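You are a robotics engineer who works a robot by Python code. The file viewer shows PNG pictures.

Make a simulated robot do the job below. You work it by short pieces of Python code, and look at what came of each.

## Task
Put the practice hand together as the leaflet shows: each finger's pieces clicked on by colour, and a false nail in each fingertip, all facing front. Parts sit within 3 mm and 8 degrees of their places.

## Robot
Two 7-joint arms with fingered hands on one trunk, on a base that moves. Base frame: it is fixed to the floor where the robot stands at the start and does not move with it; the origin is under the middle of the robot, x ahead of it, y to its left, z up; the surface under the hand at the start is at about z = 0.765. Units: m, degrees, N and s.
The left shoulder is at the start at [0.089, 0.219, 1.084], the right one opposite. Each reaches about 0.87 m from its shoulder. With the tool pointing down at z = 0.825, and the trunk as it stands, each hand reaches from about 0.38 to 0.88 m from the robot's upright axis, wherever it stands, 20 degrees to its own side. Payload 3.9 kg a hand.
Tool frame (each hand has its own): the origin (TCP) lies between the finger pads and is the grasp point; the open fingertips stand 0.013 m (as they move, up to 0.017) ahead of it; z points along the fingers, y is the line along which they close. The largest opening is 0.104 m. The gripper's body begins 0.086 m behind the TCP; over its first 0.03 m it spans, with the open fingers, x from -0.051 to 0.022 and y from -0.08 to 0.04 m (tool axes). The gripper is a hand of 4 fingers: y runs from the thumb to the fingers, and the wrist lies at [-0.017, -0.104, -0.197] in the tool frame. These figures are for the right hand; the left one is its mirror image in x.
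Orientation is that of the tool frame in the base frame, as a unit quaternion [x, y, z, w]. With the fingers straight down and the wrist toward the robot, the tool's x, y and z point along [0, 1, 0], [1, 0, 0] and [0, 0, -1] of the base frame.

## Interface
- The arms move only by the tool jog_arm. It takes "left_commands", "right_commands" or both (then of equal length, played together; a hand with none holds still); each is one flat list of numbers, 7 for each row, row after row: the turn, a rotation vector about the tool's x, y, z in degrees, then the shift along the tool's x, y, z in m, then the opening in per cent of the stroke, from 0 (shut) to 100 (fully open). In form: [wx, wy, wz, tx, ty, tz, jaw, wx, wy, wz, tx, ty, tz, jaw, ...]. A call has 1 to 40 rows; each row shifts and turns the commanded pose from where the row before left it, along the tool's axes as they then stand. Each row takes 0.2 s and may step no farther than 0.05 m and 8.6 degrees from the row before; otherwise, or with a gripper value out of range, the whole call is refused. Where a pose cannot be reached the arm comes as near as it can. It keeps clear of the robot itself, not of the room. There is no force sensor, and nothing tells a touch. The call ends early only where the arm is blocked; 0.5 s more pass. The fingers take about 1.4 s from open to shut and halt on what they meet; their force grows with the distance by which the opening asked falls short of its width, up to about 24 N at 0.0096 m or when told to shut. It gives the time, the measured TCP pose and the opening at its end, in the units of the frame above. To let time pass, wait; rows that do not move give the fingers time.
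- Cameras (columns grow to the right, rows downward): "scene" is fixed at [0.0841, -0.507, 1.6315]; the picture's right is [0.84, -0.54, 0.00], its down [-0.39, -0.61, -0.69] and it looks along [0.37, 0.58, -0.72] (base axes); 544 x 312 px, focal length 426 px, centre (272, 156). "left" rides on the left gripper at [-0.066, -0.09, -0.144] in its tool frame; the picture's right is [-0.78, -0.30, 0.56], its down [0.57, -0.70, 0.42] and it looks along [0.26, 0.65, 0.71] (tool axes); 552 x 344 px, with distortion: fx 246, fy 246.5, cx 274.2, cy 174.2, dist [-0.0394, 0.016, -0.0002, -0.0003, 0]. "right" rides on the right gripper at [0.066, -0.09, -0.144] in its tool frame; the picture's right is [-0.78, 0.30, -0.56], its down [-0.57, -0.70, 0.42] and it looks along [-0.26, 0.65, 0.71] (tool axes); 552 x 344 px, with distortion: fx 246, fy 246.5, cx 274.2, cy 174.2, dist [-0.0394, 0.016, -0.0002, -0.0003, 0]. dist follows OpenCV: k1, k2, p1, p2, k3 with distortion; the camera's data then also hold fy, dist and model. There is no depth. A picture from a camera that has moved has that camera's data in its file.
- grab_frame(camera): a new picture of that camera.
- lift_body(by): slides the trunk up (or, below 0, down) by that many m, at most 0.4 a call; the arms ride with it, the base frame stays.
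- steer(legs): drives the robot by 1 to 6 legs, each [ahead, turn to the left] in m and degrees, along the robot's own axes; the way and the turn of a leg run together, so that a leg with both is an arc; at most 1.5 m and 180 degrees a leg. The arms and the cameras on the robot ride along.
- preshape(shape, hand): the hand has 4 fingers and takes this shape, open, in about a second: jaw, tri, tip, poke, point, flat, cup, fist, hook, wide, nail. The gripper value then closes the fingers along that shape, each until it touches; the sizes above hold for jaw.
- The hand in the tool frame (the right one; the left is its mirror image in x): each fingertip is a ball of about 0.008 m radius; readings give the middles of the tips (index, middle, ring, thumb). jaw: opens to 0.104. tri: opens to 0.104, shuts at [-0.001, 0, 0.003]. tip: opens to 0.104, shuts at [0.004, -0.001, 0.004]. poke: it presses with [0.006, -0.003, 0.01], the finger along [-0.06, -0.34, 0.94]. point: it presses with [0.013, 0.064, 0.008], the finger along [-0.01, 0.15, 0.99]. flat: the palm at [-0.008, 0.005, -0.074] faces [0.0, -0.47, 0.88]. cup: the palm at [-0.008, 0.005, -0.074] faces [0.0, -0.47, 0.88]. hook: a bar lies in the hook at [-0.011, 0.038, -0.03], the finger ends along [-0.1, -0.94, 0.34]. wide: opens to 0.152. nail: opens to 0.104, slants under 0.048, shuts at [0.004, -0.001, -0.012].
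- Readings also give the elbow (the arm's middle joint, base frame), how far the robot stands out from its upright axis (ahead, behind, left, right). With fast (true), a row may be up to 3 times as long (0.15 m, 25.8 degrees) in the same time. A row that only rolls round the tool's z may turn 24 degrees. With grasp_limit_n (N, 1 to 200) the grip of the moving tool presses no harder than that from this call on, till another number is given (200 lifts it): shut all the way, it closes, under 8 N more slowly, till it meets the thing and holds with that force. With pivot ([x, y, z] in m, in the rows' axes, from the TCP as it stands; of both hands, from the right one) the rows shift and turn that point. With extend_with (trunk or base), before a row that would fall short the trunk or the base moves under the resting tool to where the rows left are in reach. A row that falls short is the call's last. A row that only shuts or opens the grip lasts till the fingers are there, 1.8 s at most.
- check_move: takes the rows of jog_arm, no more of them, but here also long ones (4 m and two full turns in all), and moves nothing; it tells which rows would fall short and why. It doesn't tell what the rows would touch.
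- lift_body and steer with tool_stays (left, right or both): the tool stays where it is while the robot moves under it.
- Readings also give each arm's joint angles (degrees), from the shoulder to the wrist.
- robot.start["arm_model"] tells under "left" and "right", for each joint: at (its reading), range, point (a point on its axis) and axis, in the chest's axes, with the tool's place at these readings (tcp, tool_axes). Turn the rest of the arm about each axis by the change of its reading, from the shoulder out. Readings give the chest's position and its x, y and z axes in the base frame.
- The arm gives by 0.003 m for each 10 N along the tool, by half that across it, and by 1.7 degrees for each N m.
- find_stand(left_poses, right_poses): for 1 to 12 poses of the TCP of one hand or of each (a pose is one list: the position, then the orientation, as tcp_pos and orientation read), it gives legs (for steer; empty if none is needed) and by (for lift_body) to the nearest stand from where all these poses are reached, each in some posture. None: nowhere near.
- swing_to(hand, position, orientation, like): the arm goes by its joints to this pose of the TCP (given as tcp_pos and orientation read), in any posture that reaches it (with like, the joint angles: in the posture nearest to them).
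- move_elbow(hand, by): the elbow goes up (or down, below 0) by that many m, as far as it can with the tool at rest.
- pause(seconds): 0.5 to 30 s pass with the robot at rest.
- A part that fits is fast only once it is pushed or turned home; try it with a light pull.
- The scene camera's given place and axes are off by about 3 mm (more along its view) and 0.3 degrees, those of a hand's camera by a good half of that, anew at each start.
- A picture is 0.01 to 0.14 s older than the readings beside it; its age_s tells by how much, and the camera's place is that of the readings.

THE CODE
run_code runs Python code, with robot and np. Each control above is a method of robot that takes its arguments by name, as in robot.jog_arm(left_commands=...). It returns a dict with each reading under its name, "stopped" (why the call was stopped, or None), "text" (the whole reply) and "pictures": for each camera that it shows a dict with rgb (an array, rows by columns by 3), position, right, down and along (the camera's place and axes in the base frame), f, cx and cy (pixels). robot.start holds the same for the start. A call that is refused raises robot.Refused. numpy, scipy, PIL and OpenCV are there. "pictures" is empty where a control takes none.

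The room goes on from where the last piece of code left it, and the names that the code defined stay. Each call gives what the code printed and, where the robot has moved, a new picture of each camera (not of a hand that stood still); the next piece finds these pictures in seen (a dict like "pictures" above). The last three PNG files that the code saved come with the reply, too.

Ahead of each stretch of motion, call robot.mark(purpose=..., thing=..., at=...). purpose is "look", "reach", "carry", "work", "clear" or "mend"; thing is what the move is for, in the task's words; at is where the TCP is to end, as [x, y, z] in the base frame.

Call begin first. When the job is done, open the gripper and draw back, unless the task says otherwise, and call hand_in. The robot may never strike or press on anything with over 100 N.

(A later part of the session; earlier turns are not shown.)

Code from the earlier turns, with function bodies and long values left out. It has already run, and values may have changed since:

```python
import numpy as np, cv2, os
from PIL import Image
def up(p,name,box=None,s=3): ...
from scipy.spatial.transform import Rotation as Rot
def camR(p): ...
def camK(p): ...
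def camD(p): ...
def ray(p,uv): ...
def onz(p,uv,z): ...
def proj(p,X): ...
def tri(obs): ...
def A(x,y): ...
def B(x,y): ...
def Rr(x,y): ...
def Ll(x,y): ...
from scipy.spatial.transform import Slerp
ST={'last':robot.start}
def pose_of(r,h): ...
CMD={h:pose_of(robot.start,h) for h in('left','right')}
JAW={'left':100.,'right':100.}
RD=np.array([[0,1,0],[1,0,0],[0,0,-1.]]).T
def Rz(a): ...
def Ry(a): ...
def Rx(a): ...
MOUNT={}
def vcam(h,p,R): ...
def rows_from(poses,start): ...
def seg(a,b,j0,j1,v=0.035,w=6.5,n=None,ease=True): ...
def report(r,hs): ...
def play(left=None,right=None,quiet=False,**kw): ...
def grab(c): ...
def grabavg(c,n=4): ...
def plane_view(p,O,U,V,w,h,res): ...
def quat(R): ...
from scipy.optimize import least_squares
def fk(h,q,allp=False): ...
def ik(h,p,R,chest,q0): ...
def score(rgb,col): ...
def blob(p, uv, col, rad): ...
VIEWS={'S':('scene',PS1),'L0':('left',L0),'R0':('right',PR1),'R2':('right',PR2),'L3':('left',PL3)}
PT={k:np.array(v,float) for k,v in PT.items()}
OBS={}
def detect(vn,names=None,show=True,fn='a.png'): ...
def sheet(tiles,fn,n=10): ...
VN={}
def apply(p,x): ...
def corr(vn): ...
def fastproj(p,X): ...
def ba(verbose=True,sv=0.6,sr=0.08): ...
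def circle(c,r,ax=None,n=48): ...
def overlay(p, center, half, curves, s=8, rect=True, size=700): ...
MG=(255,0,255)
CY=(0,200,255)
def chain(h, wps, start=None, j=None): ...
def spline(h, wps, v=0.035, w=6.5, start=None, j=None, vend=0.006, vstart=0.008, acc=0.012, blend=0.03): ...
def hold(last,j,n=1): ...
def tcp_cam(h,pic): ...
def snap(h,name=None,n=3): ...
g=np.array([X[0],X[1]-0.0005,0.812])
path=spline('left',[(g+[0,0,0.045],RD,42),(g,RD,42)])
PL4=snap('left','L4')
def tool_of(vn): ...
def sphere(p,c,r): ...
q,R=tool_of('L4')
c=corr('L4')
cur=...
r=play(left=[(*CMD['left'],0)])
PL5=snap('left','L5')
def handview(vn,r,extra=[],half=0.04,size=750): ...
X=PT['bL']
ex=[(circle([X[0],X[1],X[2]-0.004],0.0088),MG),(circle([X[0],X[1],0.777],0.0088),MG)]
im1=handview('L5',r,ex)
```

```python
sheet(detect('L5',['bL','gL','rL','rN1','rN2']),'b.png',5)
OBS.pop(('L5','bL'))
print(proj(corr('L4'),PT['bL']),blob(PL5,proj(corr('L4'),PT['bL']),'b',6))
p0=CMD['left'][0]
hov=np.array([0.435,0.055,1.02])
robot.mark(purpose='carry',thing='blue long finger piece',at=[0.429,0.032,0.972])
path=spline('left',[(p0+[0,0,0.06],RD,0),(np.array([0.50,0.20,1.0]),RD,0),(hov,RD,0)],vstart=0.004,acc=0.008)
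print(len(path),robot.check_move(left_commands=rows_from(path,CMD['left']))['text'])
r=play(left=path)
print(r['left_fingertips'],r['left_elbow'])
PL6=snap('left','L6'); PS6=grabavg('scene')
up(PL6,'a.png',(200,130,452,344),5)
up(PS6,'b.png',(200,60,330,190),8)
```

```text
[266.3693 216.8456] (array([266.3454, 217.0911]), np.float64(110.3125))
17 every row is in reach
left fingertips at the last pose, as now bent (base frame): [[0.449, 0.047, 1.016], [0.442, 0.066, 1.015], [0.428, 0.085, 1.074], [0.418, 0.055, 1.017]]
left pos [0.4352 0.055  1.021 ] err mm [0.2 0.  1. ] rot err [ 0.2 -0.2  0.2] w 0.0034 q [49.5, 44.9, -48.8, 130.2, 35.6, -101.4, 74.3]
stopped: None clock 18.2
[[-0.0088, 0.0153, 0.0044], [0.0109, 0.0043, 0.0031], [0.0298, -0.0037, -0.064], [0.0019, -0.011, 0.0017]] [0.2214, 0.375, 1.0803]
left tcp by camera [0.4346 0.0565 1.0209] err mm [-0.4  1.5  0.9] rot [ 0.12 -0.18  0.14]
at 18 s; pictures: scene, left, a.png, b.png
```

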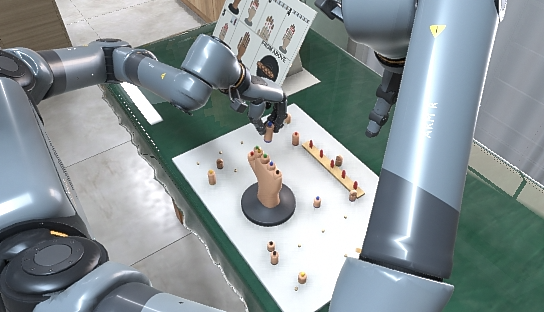

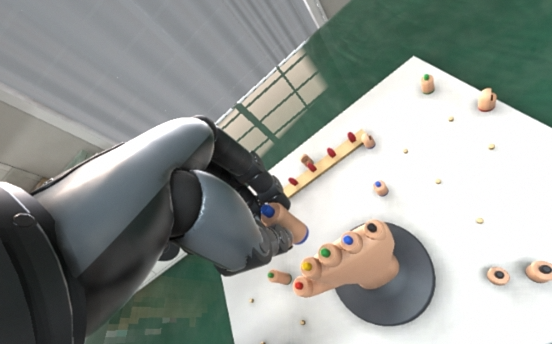

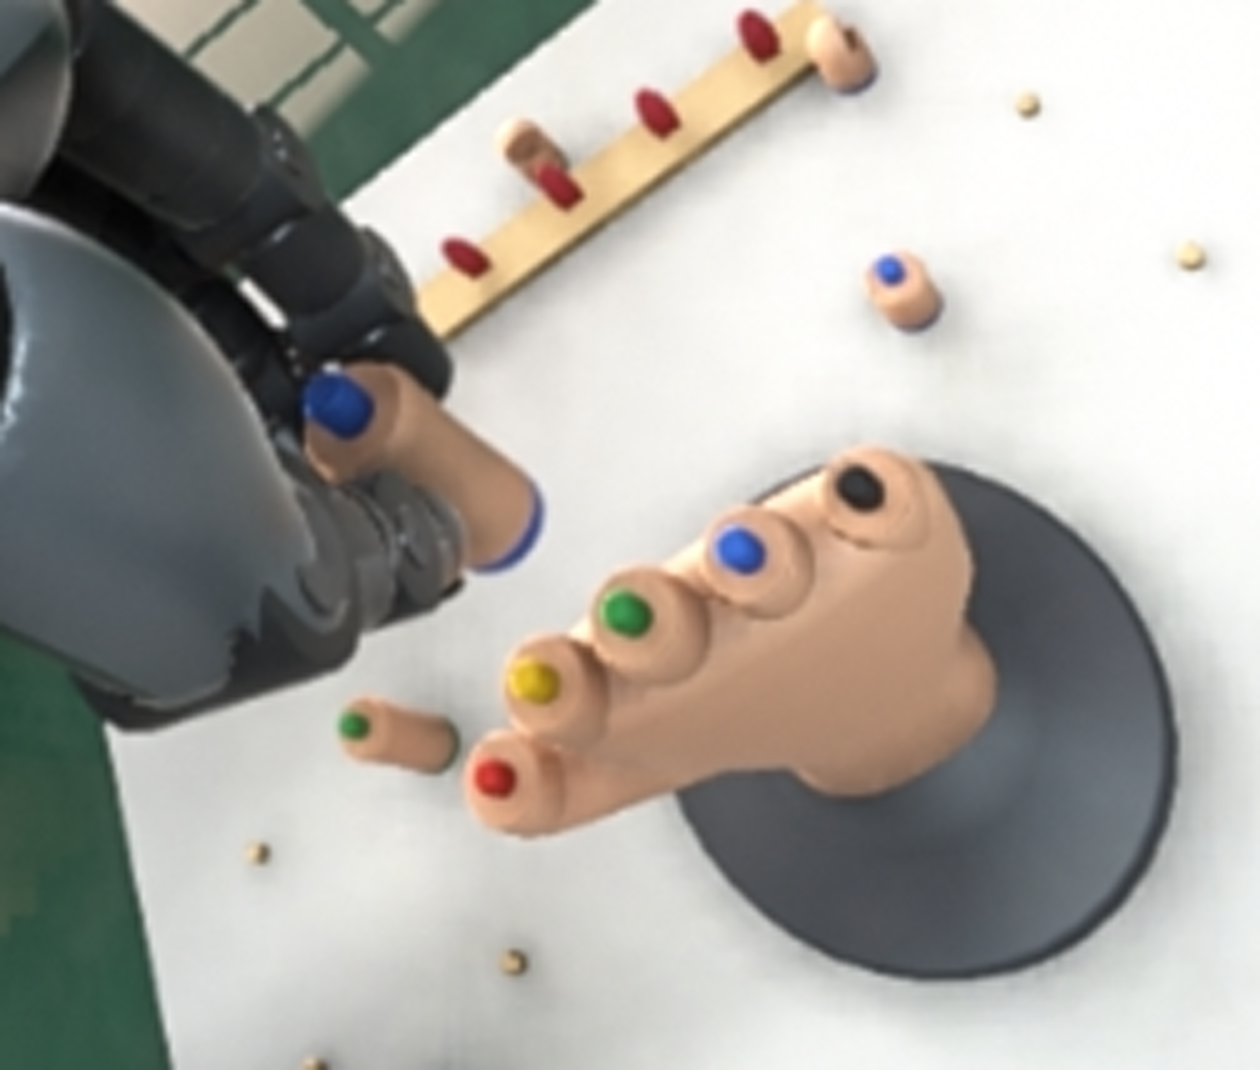

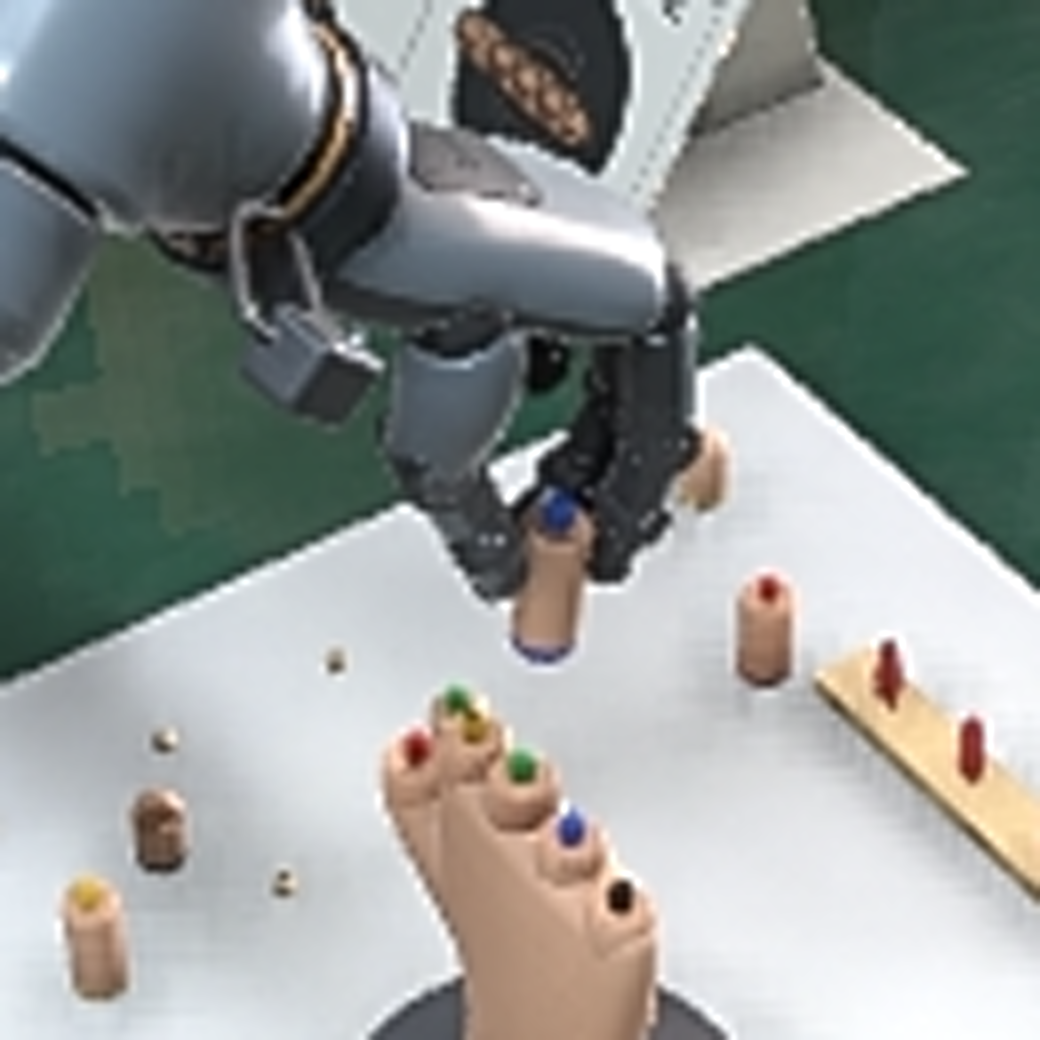

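```python
BLP=PT['bL'].copy()
T=detect('L6',['gL','rN2','rN4','rN5','bM','gM','kL','kM','rH','yH','gH','bH','kH'])
sheet(T,'b.png',7)
ba(sv=0.9)
VIEWS['S6']=('scene',PS6)
q,R=tool_of('L6')
b1=blob(PL6,(267.5,210.5),'b',6)[0]; b2=blob(PS6,(269.5,123.3),'b',2)[0]
Xp,e=tri([(corr('L6'),b1),(corr('S6'),b2)]); print(Xp,e,R.T@(Xp-q))
def axisR(top,bot):
    a=np.array(top)-bot;a/=np.linalg.norm(a);u=np.cross([0,1.,0],a);u/=np.linalg.norm(u);return np.stack([u,np.cross(a,u),a],1)
bot=Xp-[0,0,0.0485]
ex=[(circle(Xp-[0,0,0.004],0.0088),MG),(circle(bot,0.0088),MG)]
im1=handview('L6',ST['last'],ex); im2=overlay(corr('S6'),q+R@[0,0,0.012],0.04,ex,size=750)
sheet([im1,im2],'a.png',2)
```

```text
cost 19.0 dof 84
scene [-1.03 -0.07  1.51 -0.03  0.19 -0.08]
left [ 0.05 -0.41 -0.05 -0.09  0.1  -0.02]
right [-0.03  0.04  0.1   0.03 -0.07 -0.06]
R0 [ 0.29 -0.39  0.27  0.02  0.03  0.02]
R2 [-0.31  0.41 -0.23 -0.01 -0.05 -0.04]
L3 [-0.06 -1.55  0.93  0.04 -0.02 -0.03]
L4 [-0.42  0.56 -0.36 -0.02 -0.01  0.02]
L5 [-0.28  0.59 -0.12 -0.01 -0.    0.01]
L6 [ 0.56 -0.14 -0.15 -0.01  0.04  0.  ]
bL [0.5505 0.2685 0.8261] [1.4 1.4 1.9]
gL [0.4833 0.1859 0.8298] [1.2 1.2 1.8]
rL [0.6079 0.1832 0.8181] [1.4 1.2 1.7]
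kL [ 0.3534 -0.0994  0.8143] [1.2 1.3 2.6]
kM [ 0.3651 -0.0677  0.8018] [1.2 1.2 2.2]
yM [ 0.379  -0.1694  0.8037] [1.3 1.3 2.6]
bM [ 0.5274 -0.0251  0.8096] [1.3 1.2 1.9]
gM [ 0.64   -0.1883  0.8121] [1.7 1.3 2.3]
rH [0.4266 0.1128 0.9002] [1.6 2.2 3.5]
yH [0.4264 0.079  0.9404] [1.6 1.8 3. ]
gH [0.4278 0.0556 0.9438] [1.5 1.5 2.6]
bH [0.4288 0.0317 0.9395] [1.4 1.3 2.3]
kH [0.43   0.0078 0.9317] [1.3 1.2 2.2]
rN1 [0.6307 0.1411 0.8003] [1.8 1.3 2. ]
rN2 [0.6321 0.0961 0.8009] [1.7 1.4 1.9]
rN3 [0.634  0.0511 0.8004] [1.6 1.4 2.1]
rN4 [0.6354 0.0061 0.8006] [1.6 1.4 2. ]
rN5 [ 0.6376 -0.0387  0.7994] [2.  1.4 3.2]
{}
[0.4399 0.0538 1.035 ] [array([-0.6, -0.6]), array([-0.1,  0.2])] [-0.0021  0.0056 -0.0143]
at 18 s; pictures: b.png, a.png
```

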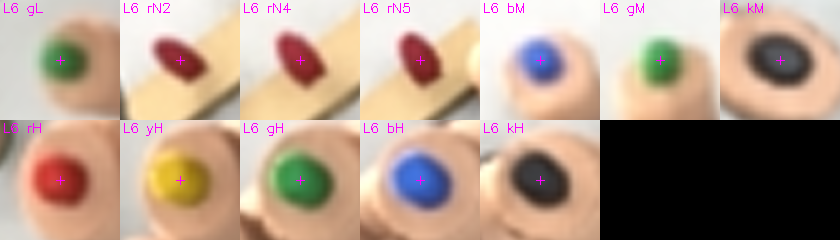

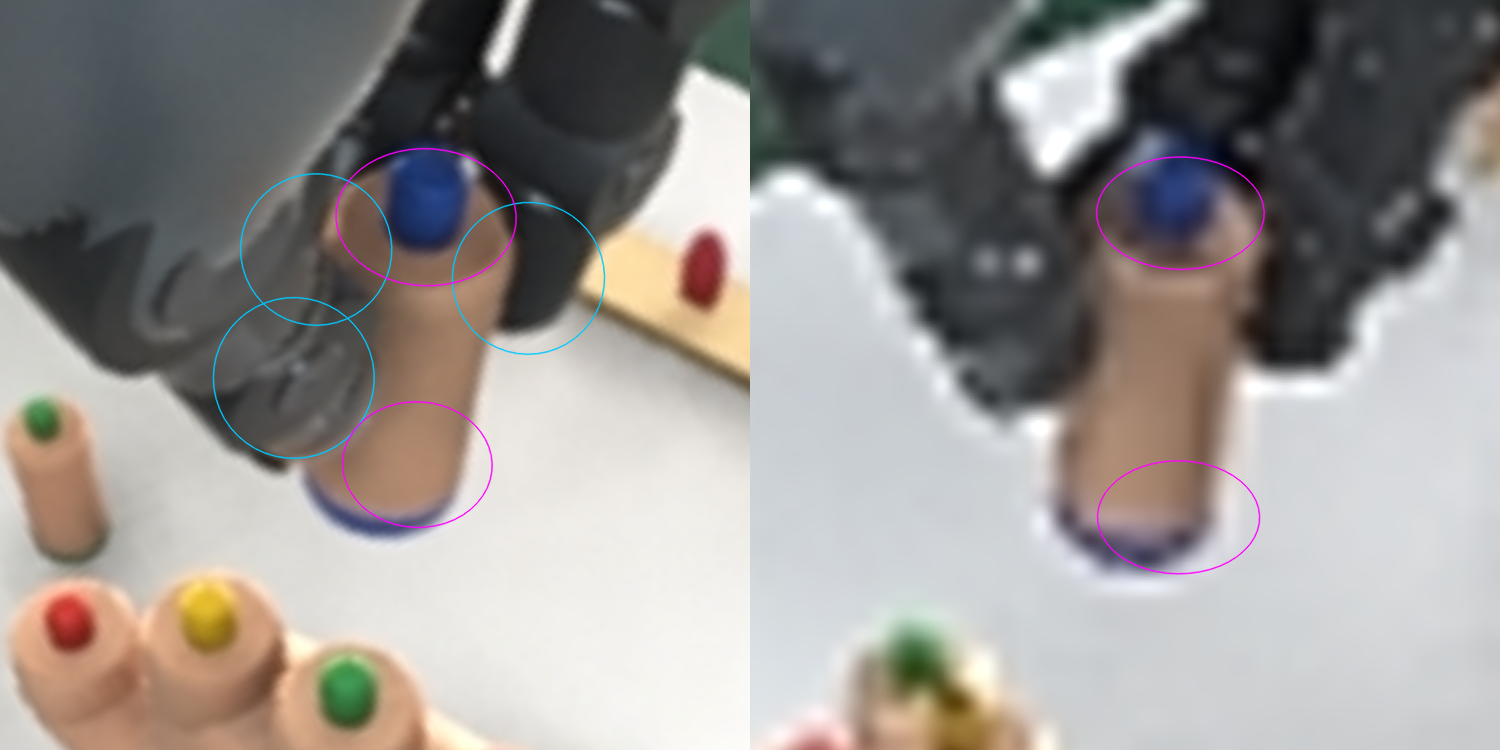

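```python
CH=np.array(ST['last']['chest position']); print(CH)
tg=np.array([[0.429,0.01,0.93],[0.428,0.055,0.97],[0.427,0.112,0.90],[0.428,0.055,1.04]])
def handpts(h,p,R):
    s=1 if h=='right' else -1
    P=np.array([[x*s,y,z] for x in(-0.051,0.025) for y,z in((-0.069,0.01),(0.075,0.01),(0.075,-0.06),(-0.08,-0.11))]+[[0.066*s,-0.09,-0.144]])
    return p+P@R.T
def free(h,uv):
    u,v=uv
    if h=='left': u=552-u
    return 25<u<520 and 15<v<325 and (u<215 or (u<265 and v<240) or (u<330 and v<115) or v<95)
res=[]
for az in(100,110,120):
  for el in(15,25):
    for D in(0.2,0.25):
      cp=tg[1]-D*np.array([np.cos(np.radians(az))*np.cos(np.radians(el)),np.sin(np.radians(az))*np.cos(np.radians(el)),-np.sin(np.radians(el))])
      for yaw in range(0,121,15):
        for pit in(0,15,30,45):
          for rol in(-30,-15,0,15,30):
            R=Rz(yaw)@Ry(-pit)@Rx(rol)@RD; p=cp-R@MOUNT['right'][0]; c=vcam('right',p,R)
            if np.min((tg-cp)@c['along'])<0.1: continue
            uv=fastproj(c,tg)
            if not all(free('right',x) for x in uv): continue
            hp=handpts('right',p,R)
            clear=np.min(np.maximum(-0.0-hp[:,1],hp[:,0]-0.50))
            if clear<0.04 or hp[:,2].min()<0.86: continue
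            res.append((az,el,D,yaw,pit,rol,p.round(3),round(clear,3),uv[1].round()))
print(len(res))
out=[]
for x in res[:200]:
    R=Rz(x[3])@Ry(-x[4])@Rx(x[5])@RD
    q,e,m=ik('right',x[6],R,CH,np.array([50,50,-50,80,40,-50,60.]))
    if e<2: out.append((m,x,q.round()))
out.sort(key=lambda t:-t[0])
for o in out[:25]: print(round(o[0]),o[1],o[2])
```

```text
[-0.0787 -0.0003  1.1912]
19
57 (100, 25, 0.25, 60, 30, 15, array([ 0.568, -0.046,  0.985]), np.float64(0.077), array([ 67., 131.])) [ 45.  42. -31.  87. 105. -52. -35.]
57 (100, 15, 0.25, 45, 30, 30, array([ 0.57 , -0.061,  0.943]), np.float64(0.086), array([ 37., 125.])) [ 38.  39. -27.  83. 107. -50. -32.]
56 (100, 25, 0.25, 45, 30, 30, array([ 0.568, -0.047,  0.984]), np.float64(0.072), array([ 42., 184.])) [ 39.  39. -26.  88. 103. -51. -24.]
56 (100, 25, 0.25, 75, 30, 0, array([ 0.57 , -0.04 ,  0.996]), np.float64(0.055), array([94., 99.])) [ 48.  44. -35.  87. 108. -53. -48.]
55 (100, 25, 0.25, 45, 15, 30, array([ 0.547, -0.067,  0.947]), np.float64(0.079), array([ 70., 132.])) [ 41.  43. -32.  89.  97. -57. -12.]
51 (100, 25, 0.25, 60, 30, 30, array([ 0.533, -0.025,  0.984]), np.float64(0.041), array([132., 182.])) [ 44.  36. -27.  81. 112. -64. -35.]
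50 (100, 25, 0.25, 60, 45, 30, array([ 0.542, -0.009,  1.028]), np.float64(0.04), array([100., 240.])) [ 40.  28. -15.  81. 114. -65. -43.]
49 (100, 15, 0.25, 60, 30, 30, array([ 0.535, -0.04 ,  0.943]), np.float64(0.044), array([134., 132.])) [ 41.  34. -25.  77. 111. -66. -41.]
48 (100, 15, 0.25, 60, 45, 30, array([ 0.545, -0.024,  0.987]), np.float64(0.047), array([112., 188.])) [ 39.  28. -15.  75. 116. -67. -50.]
45 (110, 25, 0.25, 60, 30, 30, array([ 0.571, -0.015,  0.984]), np.float64(0.055), array([ 76., 182.])) [ 49.  27. -21.  68. 106. -70. -38.]
45 (110, 25, 0.25, 90, 30, 0, array([ 0.571, -0.008,  0.996]), np.float64(0.046), array([120., 112.])) [ 57.  33. -32.  69. 113. -70. -63.]
45 (110, 25, 0.25, 75, 30, 15, array([ 0.571, -0.014,  0.985]), np.float64(0.063), array([ 98., 137.])) [ 54.  31. -28.  67. 110. -70. -50.]
45 (110, 15, 0.25, 60, 30, 30, array([ 0.576, -0.029,  0.943]), np.float64(0.069), array([ 74., 127.])) [ 50.  27. -23.  60. 109. -70. -46.]
44 (110, 25, 0.25, 60, 15, 30, array([ 0.557, -0.04 ,  0.947]), np.float64(0.069), array([100., 129.])) [ 53.  34. -34.  68. 106. -71. -30.]
41 (110, 15, 0.25, 90, 45, 0, array([ 0.577, -0.006,  0.997]), np.float64(0.052), array([ 99., 125.])) [ 52.  27. -21.  61. 118. -74. -73.]
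29 (120, 25, 0.25, 75, 15, 30, array([ 0.56 , -0.014,  0.947]), np.float64(0.053), array([127., 127.])) [ 68.  21. -35.  37. 109. -86. -49.]
26 (120, 25, 0.25, 90, 30, 15, array([0.568, 0.015, 0.985]), np.float64(0.041), array([125., 143.])) [ 69.  17. -24.  37. 108. -89. -67.]
at 18 s; pictures: none, as the robot has not moved
```

```python
WR_R=Rz(75)@Ry(-30)@Rx(15)@RD; WR_p=np.array([0.572,-0.018,0.99])
Rm=Rz(50)@Ry(-25)@Rx(10)@RD; pm=np.array([0.57,-0.17,1.10])
q,e,m=ik('right',pm,Rm,CH,np.array([54,45,-28,85,100,-65,-20.])); print(q.round(),e,m)
robot.mark(purpose='look',thing='blue long finger piece and its peg',at=WR_p.tolist())
r=robot.preshape(shape='tri',hand='right')
r=robot.swing_to(hand='right',position=pm.tolist(),orientation=quat(Rm),like=q.tolist()); print(r['text'])
CMD['right']=(pm,Rm)
```

```text
[ 41.  54. -14.  98.  95. -63. -17.] 0.0008193652932296401 46.37135616398969
clock: 24.2
left_tcp_pos: [0.4352, 0.0554, 1.0206]
left_orientation: [0.707, 0.707, 0.002, 0.0]
left_width: 0.0039
left_shape: tri
left_fingertips: [[-0.0088, 0.0153, 0.0044], [0.0109, 0.0043, 0.0031], [0.0298, -0.0037, -0.064], [0.0016, -0.0123, 0.0024]]
left_joint angles: [49.6, 45.0, -48.6, 130.2, 35.7, -101.4, 74.2]
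left_elbow: [0.222, 0.3761, 1.0809]
right_tcp_pos: [0.5702, -0.1704, 1.0992]
right_orientation: [0.317, 0.92, 0.232, -0.007]
right_width: 0.1034
right_shape: tri
right_fingertips: [[0.0114, 0.0585, 0.0028], [-0.0106, 0.0594, 0.0037], [-0.031, -0.007, -0.0535], [0.0006, -0.0595, 0.0005]]
right_joint angles: [46.0, 63.1, -24.6, 97.5, 105.1, -54.8, -18.7]
right_elbow: [0.1744, -0.4499, 1.1346]
trunk travel left (down, up): [-0.644, 0.296]
robot x, y, heading: [-0.0786, -0.0027, 0.1]
stands out: [0.709, 0.235, 0.45, 0.527]
chest position: [-0.0797, -0.0009, 1.1901]
chest axes: [[1.0, -0.0003, -0.0001], [0.0003, 1.0, 0.0], [0.0001, 0.0, 1.0]]
at 24 s; pictures: scene, right
```

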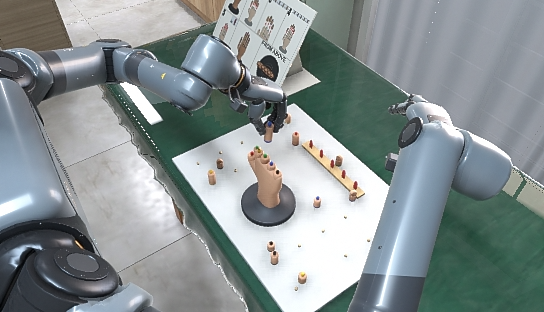

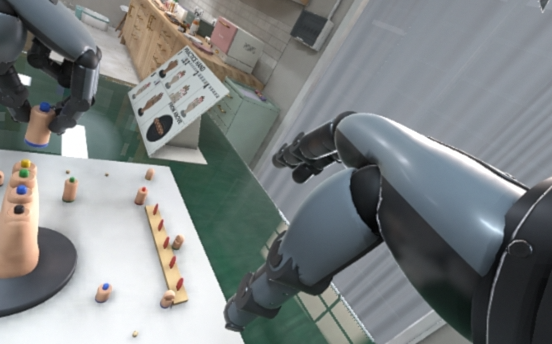

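```python
ST['last']=r
PR7=snap('right','R7')
path=spline('right',[(WR_p,WR_R,42)])
r=play(right=path)
PR8=snap('right','R8'); PL8=snap('left','L8')
print(r['left_fingertips'])
T=detect('R7',['gL','rL','bM','rH','yH','gH','bH','kH'])+detect('R8',['gL','rL','rH','yH','gH','bH','kH'])+detect('L8',['gL','rN2','rN4','rN5','bM','gM','kM','rH','yH','gH','bH','kH'])
sheet(T,'b.png',10)
up(PR8,'a.png',(0,0,240,260),5)
```

```text
right tcp by camera [ 0.5709 -0.1689  1.0997] err mm [ 0.9  1.1 -0.3] rot [ 0.26  0.09 -0.35]
right pos [ 0.5714 -0.0191  0.9918] err mm [-0.6 -1.1  1.8] rot err [ 0.3 -0.1  0. ] w 0.0454 q [55.9, 33.3, -31.9, 66.7, 114.3, -69.0, -51.1]
stopped: None clock 27.1
right tcp by camera [ 0.5724 -0.0195  0.9904] err mm [ 0.4 -1.5  0.4] rot [ 0.35  0.1  -0.09]
left tcp by camera [0.4347 0.0569 1.0205] err mm [-0.3  1.9  0.5] rot [ 0.11 -0.15  0.11]
[[-0.0088, 0.0153, 0.0044], [0.0109, 0.0043, 0.0031], [0.0298, -0.0037, -0.064], [0.0016, -0.0123, 0.0024]]
at 27 s; pictures: scene, right, b.png, a.png
```

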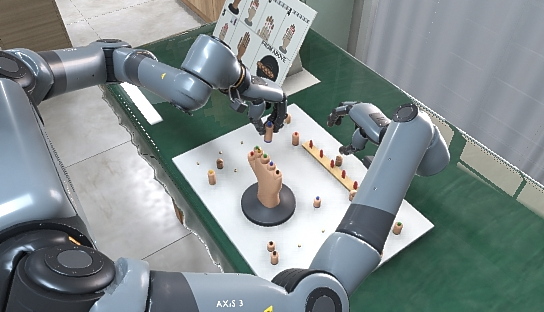

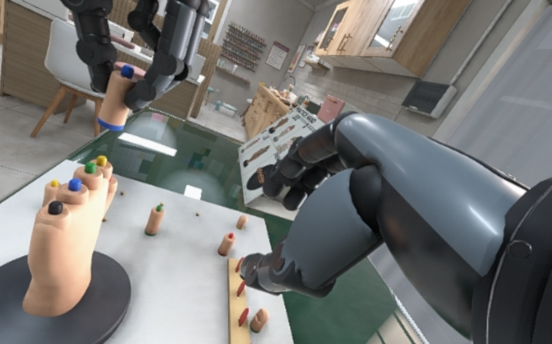

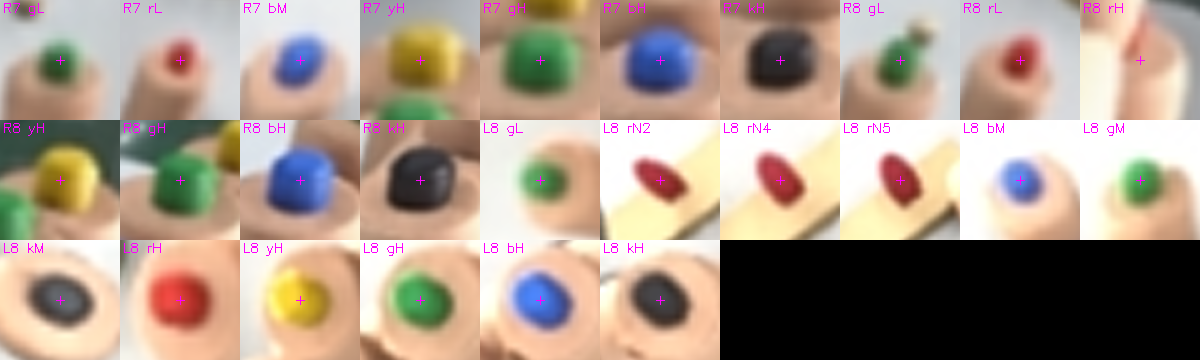

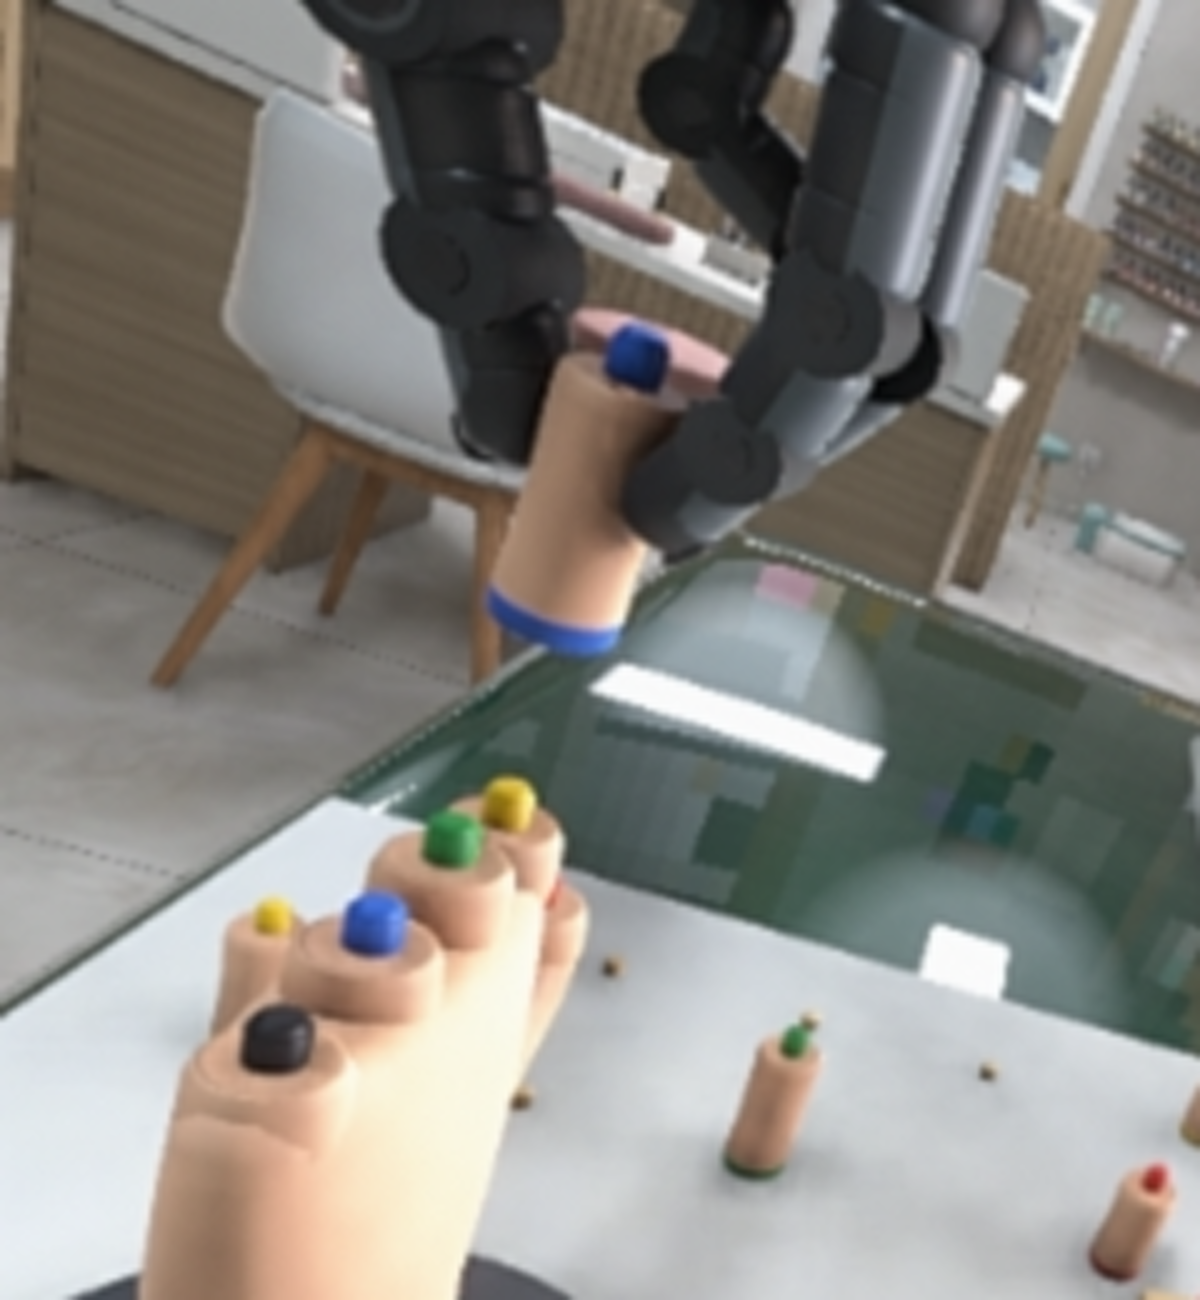

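```python
OBS.pop(('R8','rH'),None); detect('R8',['yL'])
ba(sv=0.9,sr=0.12)
from scipy.ndimage import map_coordinates, gaussian_filter1d
def frame_of(a):
    a=a/np.linalg.norm(a);u=np.cross([0,1.,0],a);u/=np.linalg.norm(u);return np.stack([u,np.cross(a,u),a],1)
def axis_of(t): 
    a=np.array([np.tan(np.radians(t[0])),np.tan(np.radians(t[1])),1.]); return a/np.linalg.norm(a)
def isskin(c):
    R_,G_,B_=c; s=R_+G_+B_+30
    return (R_-B_)/s>0.045 and (R_-G_)/s<0.2 and R_>=G_-2 and R_>75 and (G_-B_)/s<0.2
def model_pts(c,x,M):
    # x: bottom centre (mm), tilt x,y (deg); returns points, outward 3D step, kind
    B=x[:3]/1000; a=axis_of(x[3:5]); r=M['r']; out=[]
    v=c['position']-B; v=v-a*(v@a); D=np.linalg.norm(v); v/=D; s=np.cross(a,v); k=r/D
    for sg in(1,-1):
        n=v*k+sg*s*np.sqrt(1-k*k)
        for hh in np.linspace(0.005,M['Ls'],9): out.append((B+a*hh+r*n,n,a,'side'))
    for th in np.radians(np.linspace(-65,65,14)):
        n=v*np.cos(th)+s*np.sin(th); out.append((B+a*M['hr']+r*n,-a,np.cross(a,n),'ring'))
    return out
def fit_piece(vns,B0,M,col,t0=(0,0),peg=True,iters=(5,3,2,1.5),free=(),prior=None,verbose=True):
    M=dict(M); x=np.r_[np.array(B0)*1000,t0]; cs={v:corr(v) for v in vns}
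    for W in iters:
        meas=[]; pegs=[]
        for v,c in cs.items():
            img=c['rgb'].astype(float); mp=model_pts(c,x,M)
            P=np.array([m[0] for m in mp]); uv=fastproj(c,P); tn=fastproj(c,P+1e-4*np.array([m[2] for m in mp]))-uv; ot=fastproj(c,P+1e-4*np.array([m[1] for m in mp]))-uv
            sc=c['f']/np.linalg.norm(P[0]-c['position'])/1000
            for i,m in enumerate(mp):
                n=np.array([tn[i,1],-tn[i,0]]);n/=np.linalg.norm(n); n*=np.sign(n@ot[i])
                ts=np.arange(-W*sc-3,W*sc+3.01,0.2); q=uv[i]+ts[:,None]*n
                if q.min()<0 or q[:,0].max()>img.shape[1]-1 or q[:,1].max()>img.shape[0]-1: continue
                pr=np.stack([map_coordinates(img[...,k],[q[:,1],q[:,0]],order=1) for k in range(3)],1)
                g=np.linalg.norm(gaussian_filter1d(pr,3,axis=0,order=1),axis=1)*5
                ok=np.zeros(len(ts),bool)
                for j in range(12,len(ts)-12):
                    if g[j]>=g[j-1] and g[j]>g[j+1] and isskin(pr[j-10]) and isskin(pr[j-12]): ok[j]=True
                sco=g*np.exp(-.5*(ts/(W*sc))**2)*ok
                j=np.argmax(sco)
                if sco[j]<6: continue
                d=0.5*(g[j-1]-g[j+1])/(g[j-1]-2*g[j]+g[j+1]-1e-9)
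                meas.append((v,i,uv[i]+(ts[j]+0.2*d)*n,n,m[3]))
            if peg is True or (peg and v in peg):
                Xp=x[:3]/1000+axis_of(x[3:5])*M['Lp']; b=blob(c,proj(c,Xp),col,0.0045*c['f']/((Xp-c['position'])@c['along']))
                if b is not None: pegs.append((v,b[0]))
        def f(y):
            MM=dict(M); 
            for i,k in enumerate(free): MM[k]=y[5+i]/1000
            U={v:fastproj(c,np.array([m[0] for m in model_pts(c,y,MM)])) for v,c in cs.items()}
            e=[(U[v][i]-q)@n/0.4 for v,i,q,n,_ in meas]
            for v,b in pegs: e+=list((fastproj(cs[v],(y[:3]/1000+axis_of(y[3:5])*MM['Lp'])[None])[0]-b)/0.25)
            e+=list(y[3:5]/15)+list((y[:3]-np.array(B0)*1000)/10)
            return np.array(e)
        s=least_squares(f,np.r_[x,[M[k]*1000 for k in free]],loss='cauchy',f_scale=1.5); x=s.x[:5]
        for i,k in enumerate(free): M[k]=s.x[5+i]/1000
    if verbose: print('bottom',(x[:3]/1000).round(4),'tilt',x[3:].round(1),{k:round(M[k],4) for k in free},'n',len(meas),'pegs',len(pegs),'med',np.median(np.abs(s.fun)).round(2))
    return dict(B=x[:3]/1000,t=x[3:5],a=axis_of(x[3:5]),M=M,meas=meas,pegs=pegs,x=x)
def show_fit(F,vns,fn='a.png',extra=[],center=None,half=0.04,size=700):
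    ims=[]; M=F['M']; Fr=frame_of(F['a'])
    for v in vns:
        c=corr(v); cur=[(circle(F['B']+F['a']*M['hr'],M['r'],Fr),MG),(F['B']+F['a']*M['Lp'],MG),(F['B'],MG)]
        mp=model_pts(c,F['x'],M); cur+=[(np.array([mp[0][0],mp[8][0]]),MG),(np.array([mp[9][0],mp[17][0]]),MG)]
        for vv,i,q,n,k in F['meas']:
            if vv==v: o,d=ray(c,q); cur.append((circle(o+d*0.2,0.00025,frame_of(d),8),(0,255,0)))
        ims.append(overlay(c,F['B']+[0,0,0.012] if center is None else center,half,cur+extra,size=size))
    sheet(ims,fn,len(ims))
M0=dict(r=0.0094,hr=0.003,Ls=0.040,Lp=0.0485)
F=fit_piece(['L8','R8'],[0.435,0.055,0.987],M0,'b',t0=(6,0),free=('r','Lp'))
show_fit(F,['L8','R8'])
q,R=tool_of('L8'); print('in tool',R.T@(F['B']-q),R.T@F['a'])
```

```text
cost 33.5 dof 135
scene [-0.84  0.3   1.85 -0.03  0.22 -0.02]
left [ 0.82 -1.06  0.01 -0.07  0.1   0.01]
right [ 0.59  0.05  1.47 -0.03 -0.15 -0.07]
L4 [-0.47  0.41 -0.34 -0.03 -0.02  0.04]
L5 [-0.33  0.47 -0.08 -0.01 -0.01  0.02]
L6 [ 0.61 -0.12 -0.07 -0.03  0.05  0.  ]
R7 [-0.36  0.25 -0.77  0.01 -0.08 -0.04]
R8 [ 0.46 -0.4   1.35 -0.01 -0.02  0.02]
L8 [ 0.5  -0.12 -0.23 -0.03  0.05 -0.01]
bL [0.5509 0.2675 0.8261] [1.2 1.3 1.7]
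gL [0.4837 0.185  0.8296] [0.9 1.  1.3]
rL [0.6084 0.1821 0.8178] [1.1 1.1 1.4]
yL [0.3431 0.1799 0.8219] [1.1 1.6 1.8]
kL [ 0.3536 -0.1002  0.8144] [1.  1.1 2.3]
kM [ 0.3652 -0.0685  0.8021] [0.9 0.9 1.9]
yM [ 0.3792 -0.1702  0.8038] [1.  1.1 2.4]
bM [ 0.5275 -0.0261  0.8092] [0.9 0.9 1.5]
gM [ 0.6398 -0.1892  0.8121] [1.3 1.  2. ]
rH [0.4267 0.1114 0.9007] [1.2 1.7 2.9]
yH [0.4269 0.0784 0.9392] [0.9 1.  1.2]
gH [0.4279 0.0544 0.9439] [0.8 0.9 1.1]
bH [0.429  0.0307 0.9394] [0.8 0.9 1.1]
kH [0.4298 0.0067 0.9327] [0.8 0.9 1.2]
rN1 [0.6309 0.1401 0.8003] [1.5 1.2 1.9]
rN2 [0.6323 0.0952 0.8007] [1.4 1.2 1.7]
rN3 [0.6342 0.0501 0.8003] [1.3 1.2 2. ]
rN4 [0.6355 0.0051 0.8005] [1.3 1.2 1.9]
rN5 [ 0.6375 -0.0397  0.7994] [1.7 1.2 2.8]
{}
bottom [0.4357 0.0551 0.9899] tilt [ 4.2 -2.4] {'r': np.float64(0.0094), 'Lp': np.float64(0.0455)} n 53 pegs 2 med 0.5
in tool [-0.0013  0.0013  0.0304] [-0.0401  0.075  -0.9964]
at 27 s; pictures: a.png
```

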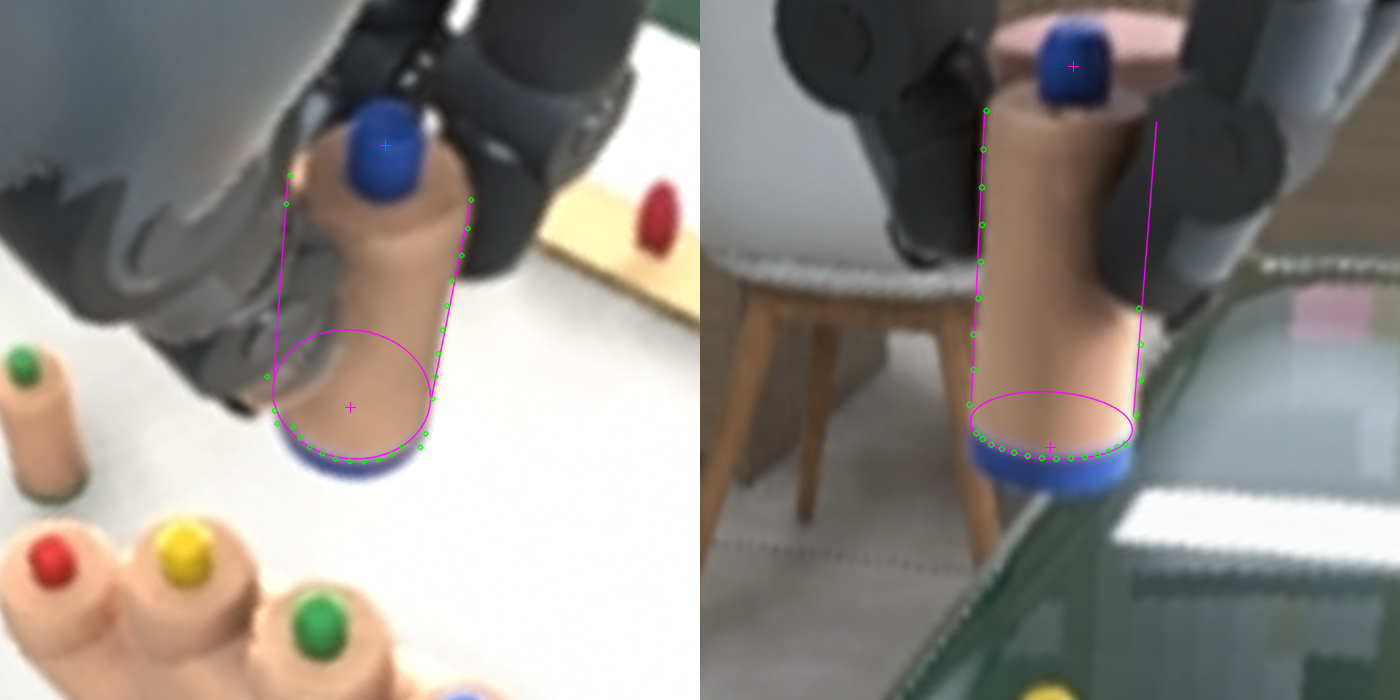

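```python
def align_R(a,b=np.array([0,0,1.])):
    v=np.cross(a,b); s=np.linalg.norm(v)
    return np.eye(3) if s<1e-9 else Rot.from_rotvec(v/s*np.arctan2(s,a@b)).as_matrix()
def carry_to(h,B,a,Bt,gain=1.0,yaw=0):
    p,R=CMD[h]; Q=Rz(yaw)@Rot.from_rotvec(Rot.from_matrix(align_R(a)).as_rotvec()*gain).as_matrix()
    return np.array(Bt)+Q@(p-B),Q@R
MB=dict(r=0.0094,hr=0.004,Ls=0.040,Lp=0.0465)
B=F['B']-F['a']*0.001
tgt=PT['bH']+[0,0,0.008]
p,R=carry_to('left',B,F['a'],tgt); print(p)
r=play(left=spline('left',[(p+[0,0,0.015],R,0),(p,R,0)],v=0.02,vend=0.004,acc=0.006))
print(r['left_fingertips'])
snap('left','L9'); VIEWS['R8']=('right',grabavg('right',3))
detect('L9',['gL','rN4','rN5','bM','gM','kM','rH','yH','gH','kH'])
ba(False,sv=0.9,sr=0.12)
F=fit_piece(['L9','R8'],tgt,MB,'b'); print('peg',PT['bH'],'off mm',((F['B']-PT['bH'])*1000).round(1))
show_fit(F,['L9','R8'],extra=[(circle(PT['bH']-[0,0,0.004],0.0094),CY),(PT['bH'],CY)])
```

```text
[0.4261 0.0319 0.9784]
left pos [0.4256 0.0321 0.9784] err mm [-0.5  0.2  0. ] rot err [-0.1 -0.  -0.1] w 0.0056 q [45.1, 43.6, -56.2, 131.1, 23.4, -95.5, 79.0]
stopped: None clock 28.9
[[-0.0088, 0.0153, 0.0044], [0.0105, 0.0049, 0.0031], [0.0298, -0.0037, -0.064], [0.0002, -0.0126, 0.0023]]
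left tcp by camera [0.4245 0.0342 0.9787] err mm [-1.6  2.3  0.3] rot [-0.12 -0.13 -0.21]
bottom [0.4283 0.03   0.947 ] tilt [0.2 0.2] {} n 51 pegs 2 med 0.55
peg [0.429  0.0308 0.9394] off mm [-0.7 -0.8  7.7]
at 29 s; pictures: scene, left, a.png
```

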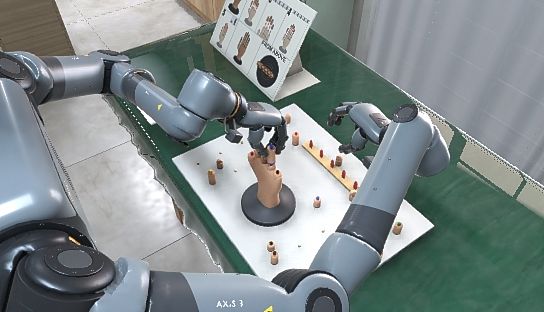

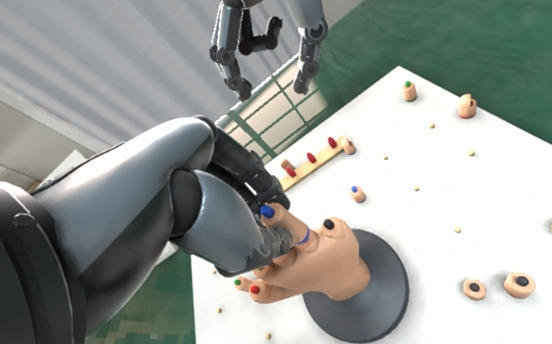

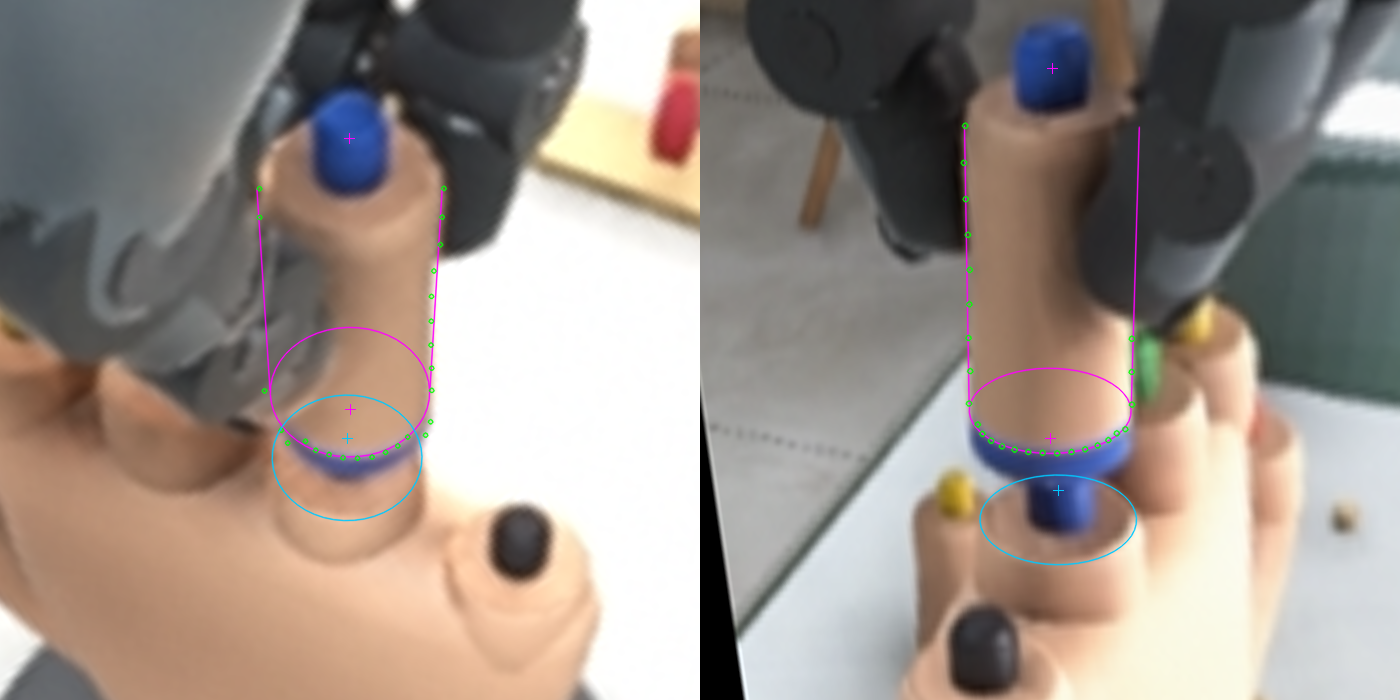

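```python
p,R=CMD['left']; p1=p+[0.0009,0.0008,-0.002]; p2=p1+[0,0,-0.0097-0.003]
robot.mark(purpose='work',thing='blue long finger piece',at=p2.tolist())
path=[(p1,R,0)]+seg((p1,R),(p2,R),0,0,n=5,ease=False)+[(p2,R,0)]
r=play(left=path); print(r['left_fingertips'])
snap('left','L10'); VIEWS['R8']=('right',grabavg('right',3))
detect('L10',['gL','rN4','rN5','bM','gM','kM','rH','kH'])
ba(False,sv=0.9,sr=0.12)
F=fit_piece(['L10','R8'],PT['bH']-[0,0,0.004],MB,'b'); print('off mm',((F['B']-PT['bH'])*1000).round(1))
show_fit(F,['L10','R8'],extra=[(circle(PT['bH']-[0,0,0.004],0.0094),CY),(PT['bH'],CY)])
```

```text
left pos [0.4272 0.0337 0.9671] err mm [0.2 1.  3.4] rot err [-0.3 -0.3 -0.1] w 0.0043 q [44.1, 43.7, -57.2, 130.3, 21.8, -93.9, 79.0]
stopped: None clock 30.6
[[-0.0077, 0.0143, 0.0044], [0.0108, 0.004, 0.0034], [0.0298, -0.0037, -0.064], [0.0013, -0.0116, 0.0029]]
left tcp by camera [0.4267 0.0344 0.9674] err mm [-0.3  1.7  3.7] rot [-0.09 -0.29 -0.18]
bottom [0.4292 0.0312 0.9361] tilt [ 0.1 -0.6] {} n 52 pegs 2 med 0.35
off mm [ 0.7  0.9 -3.9]
at 31 s; pictures: scene, left, a.png
```

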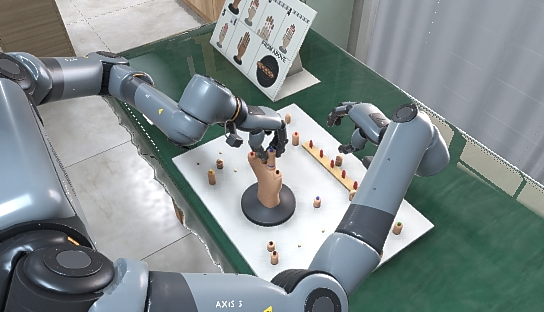

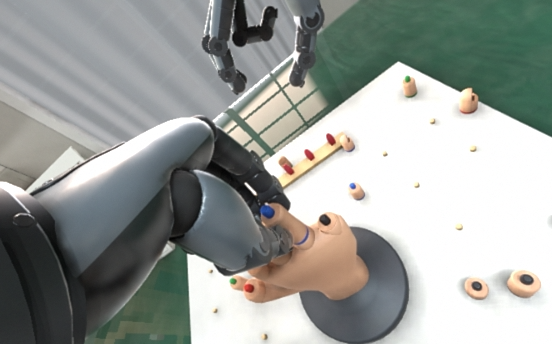

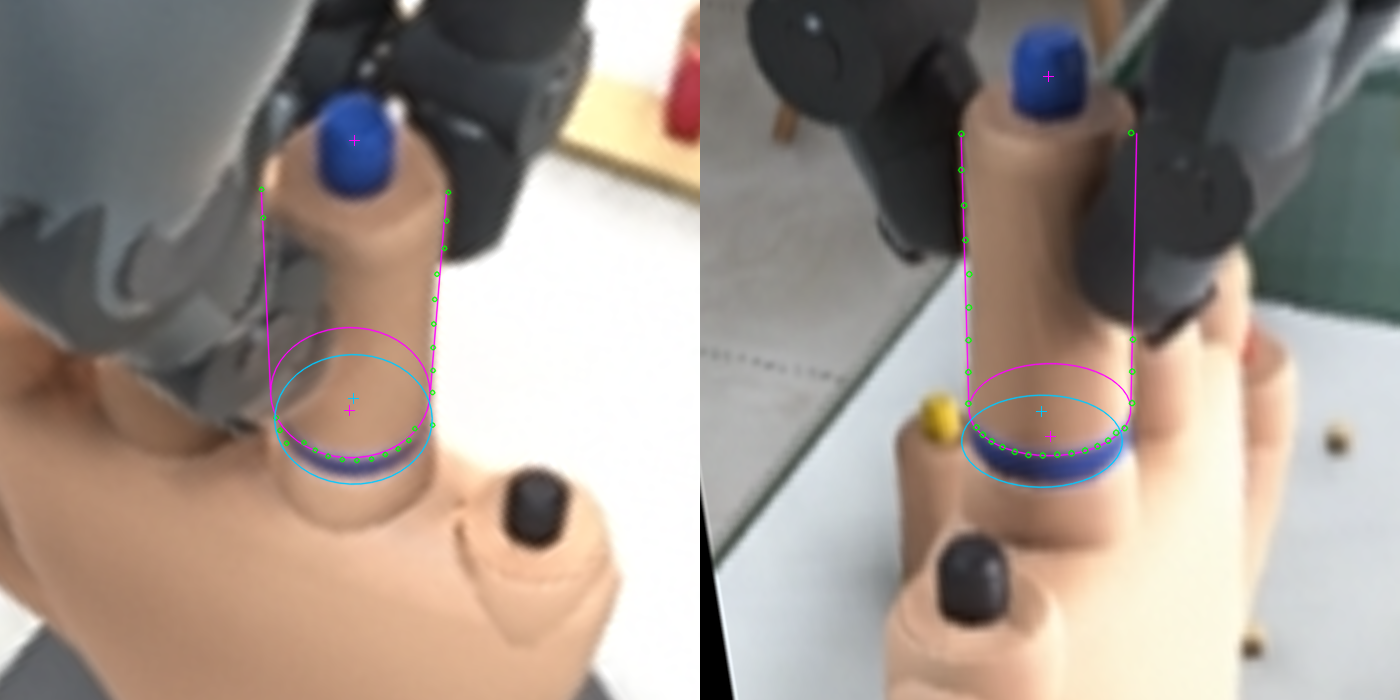

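```python
def pegz(c,X,col):
    b=blob(c,proj(c,X),col,0.0045*c['f']/((X-c['position'])@c['along']))[0]
    o,d=ray(c,b); t=((X-o)[:2]@d[:2])/(d[:2]@d[:2]); return o+d*t
c=corr('R8'); top=F['B']+F['a']*MB['Lp']
print('pressed',pegz(c,top,'b'),pegz(c,PT['kH'],'k'))
p,R=CMD['left']; p3=p+[0,0,0.0035+0.002]
r=play(left=seg((p,R),(p3,R),0,0,n=2,ease=False)+[(p3,R,0)]); print(r['left_fingertips'])
snap('left')
c=dict(c); c['rgb']=grabavg('right',3)['rgb']
print('pulled',pegz(c,top,'b'),pegz(c,PT['kH'],'k'))
Image.fromarray(overlay(c,PT['bH']+[0,0,0.012],0.04,[],size=700)).save('a.png')
```

```text
pressed [0.4292 0.0307 0.9831] [0.4297 0.0066 0.9327]
left pos [0.4271 0.0336 0.9676] err mm [ 0.1  0.9 -1.6] rot err [-0.1  0.1 -0.1] w 0.0035 q [44.2, 43.6, -57.0, 130.5, 22.2, -94.5, 79.0]
stopped: None clock 31.3
[[-0.0077, 0.0143, 0.0044], [0.0108, 0.004, 0.0034], [0.0298, -0.0037, -0.064], [0.0013, -0.0116, 0.0029]]
left tcp by camera [0.4263 0.0342 0.9688] err mm [-0.7  1.5 -0.3] rot [-0.15  0.05 -0.21]
pulled [0.4279 0.0301 0.9841] [0.4287 0.0061 0.9338]
at 31 s; pictures: scene, a.png
```

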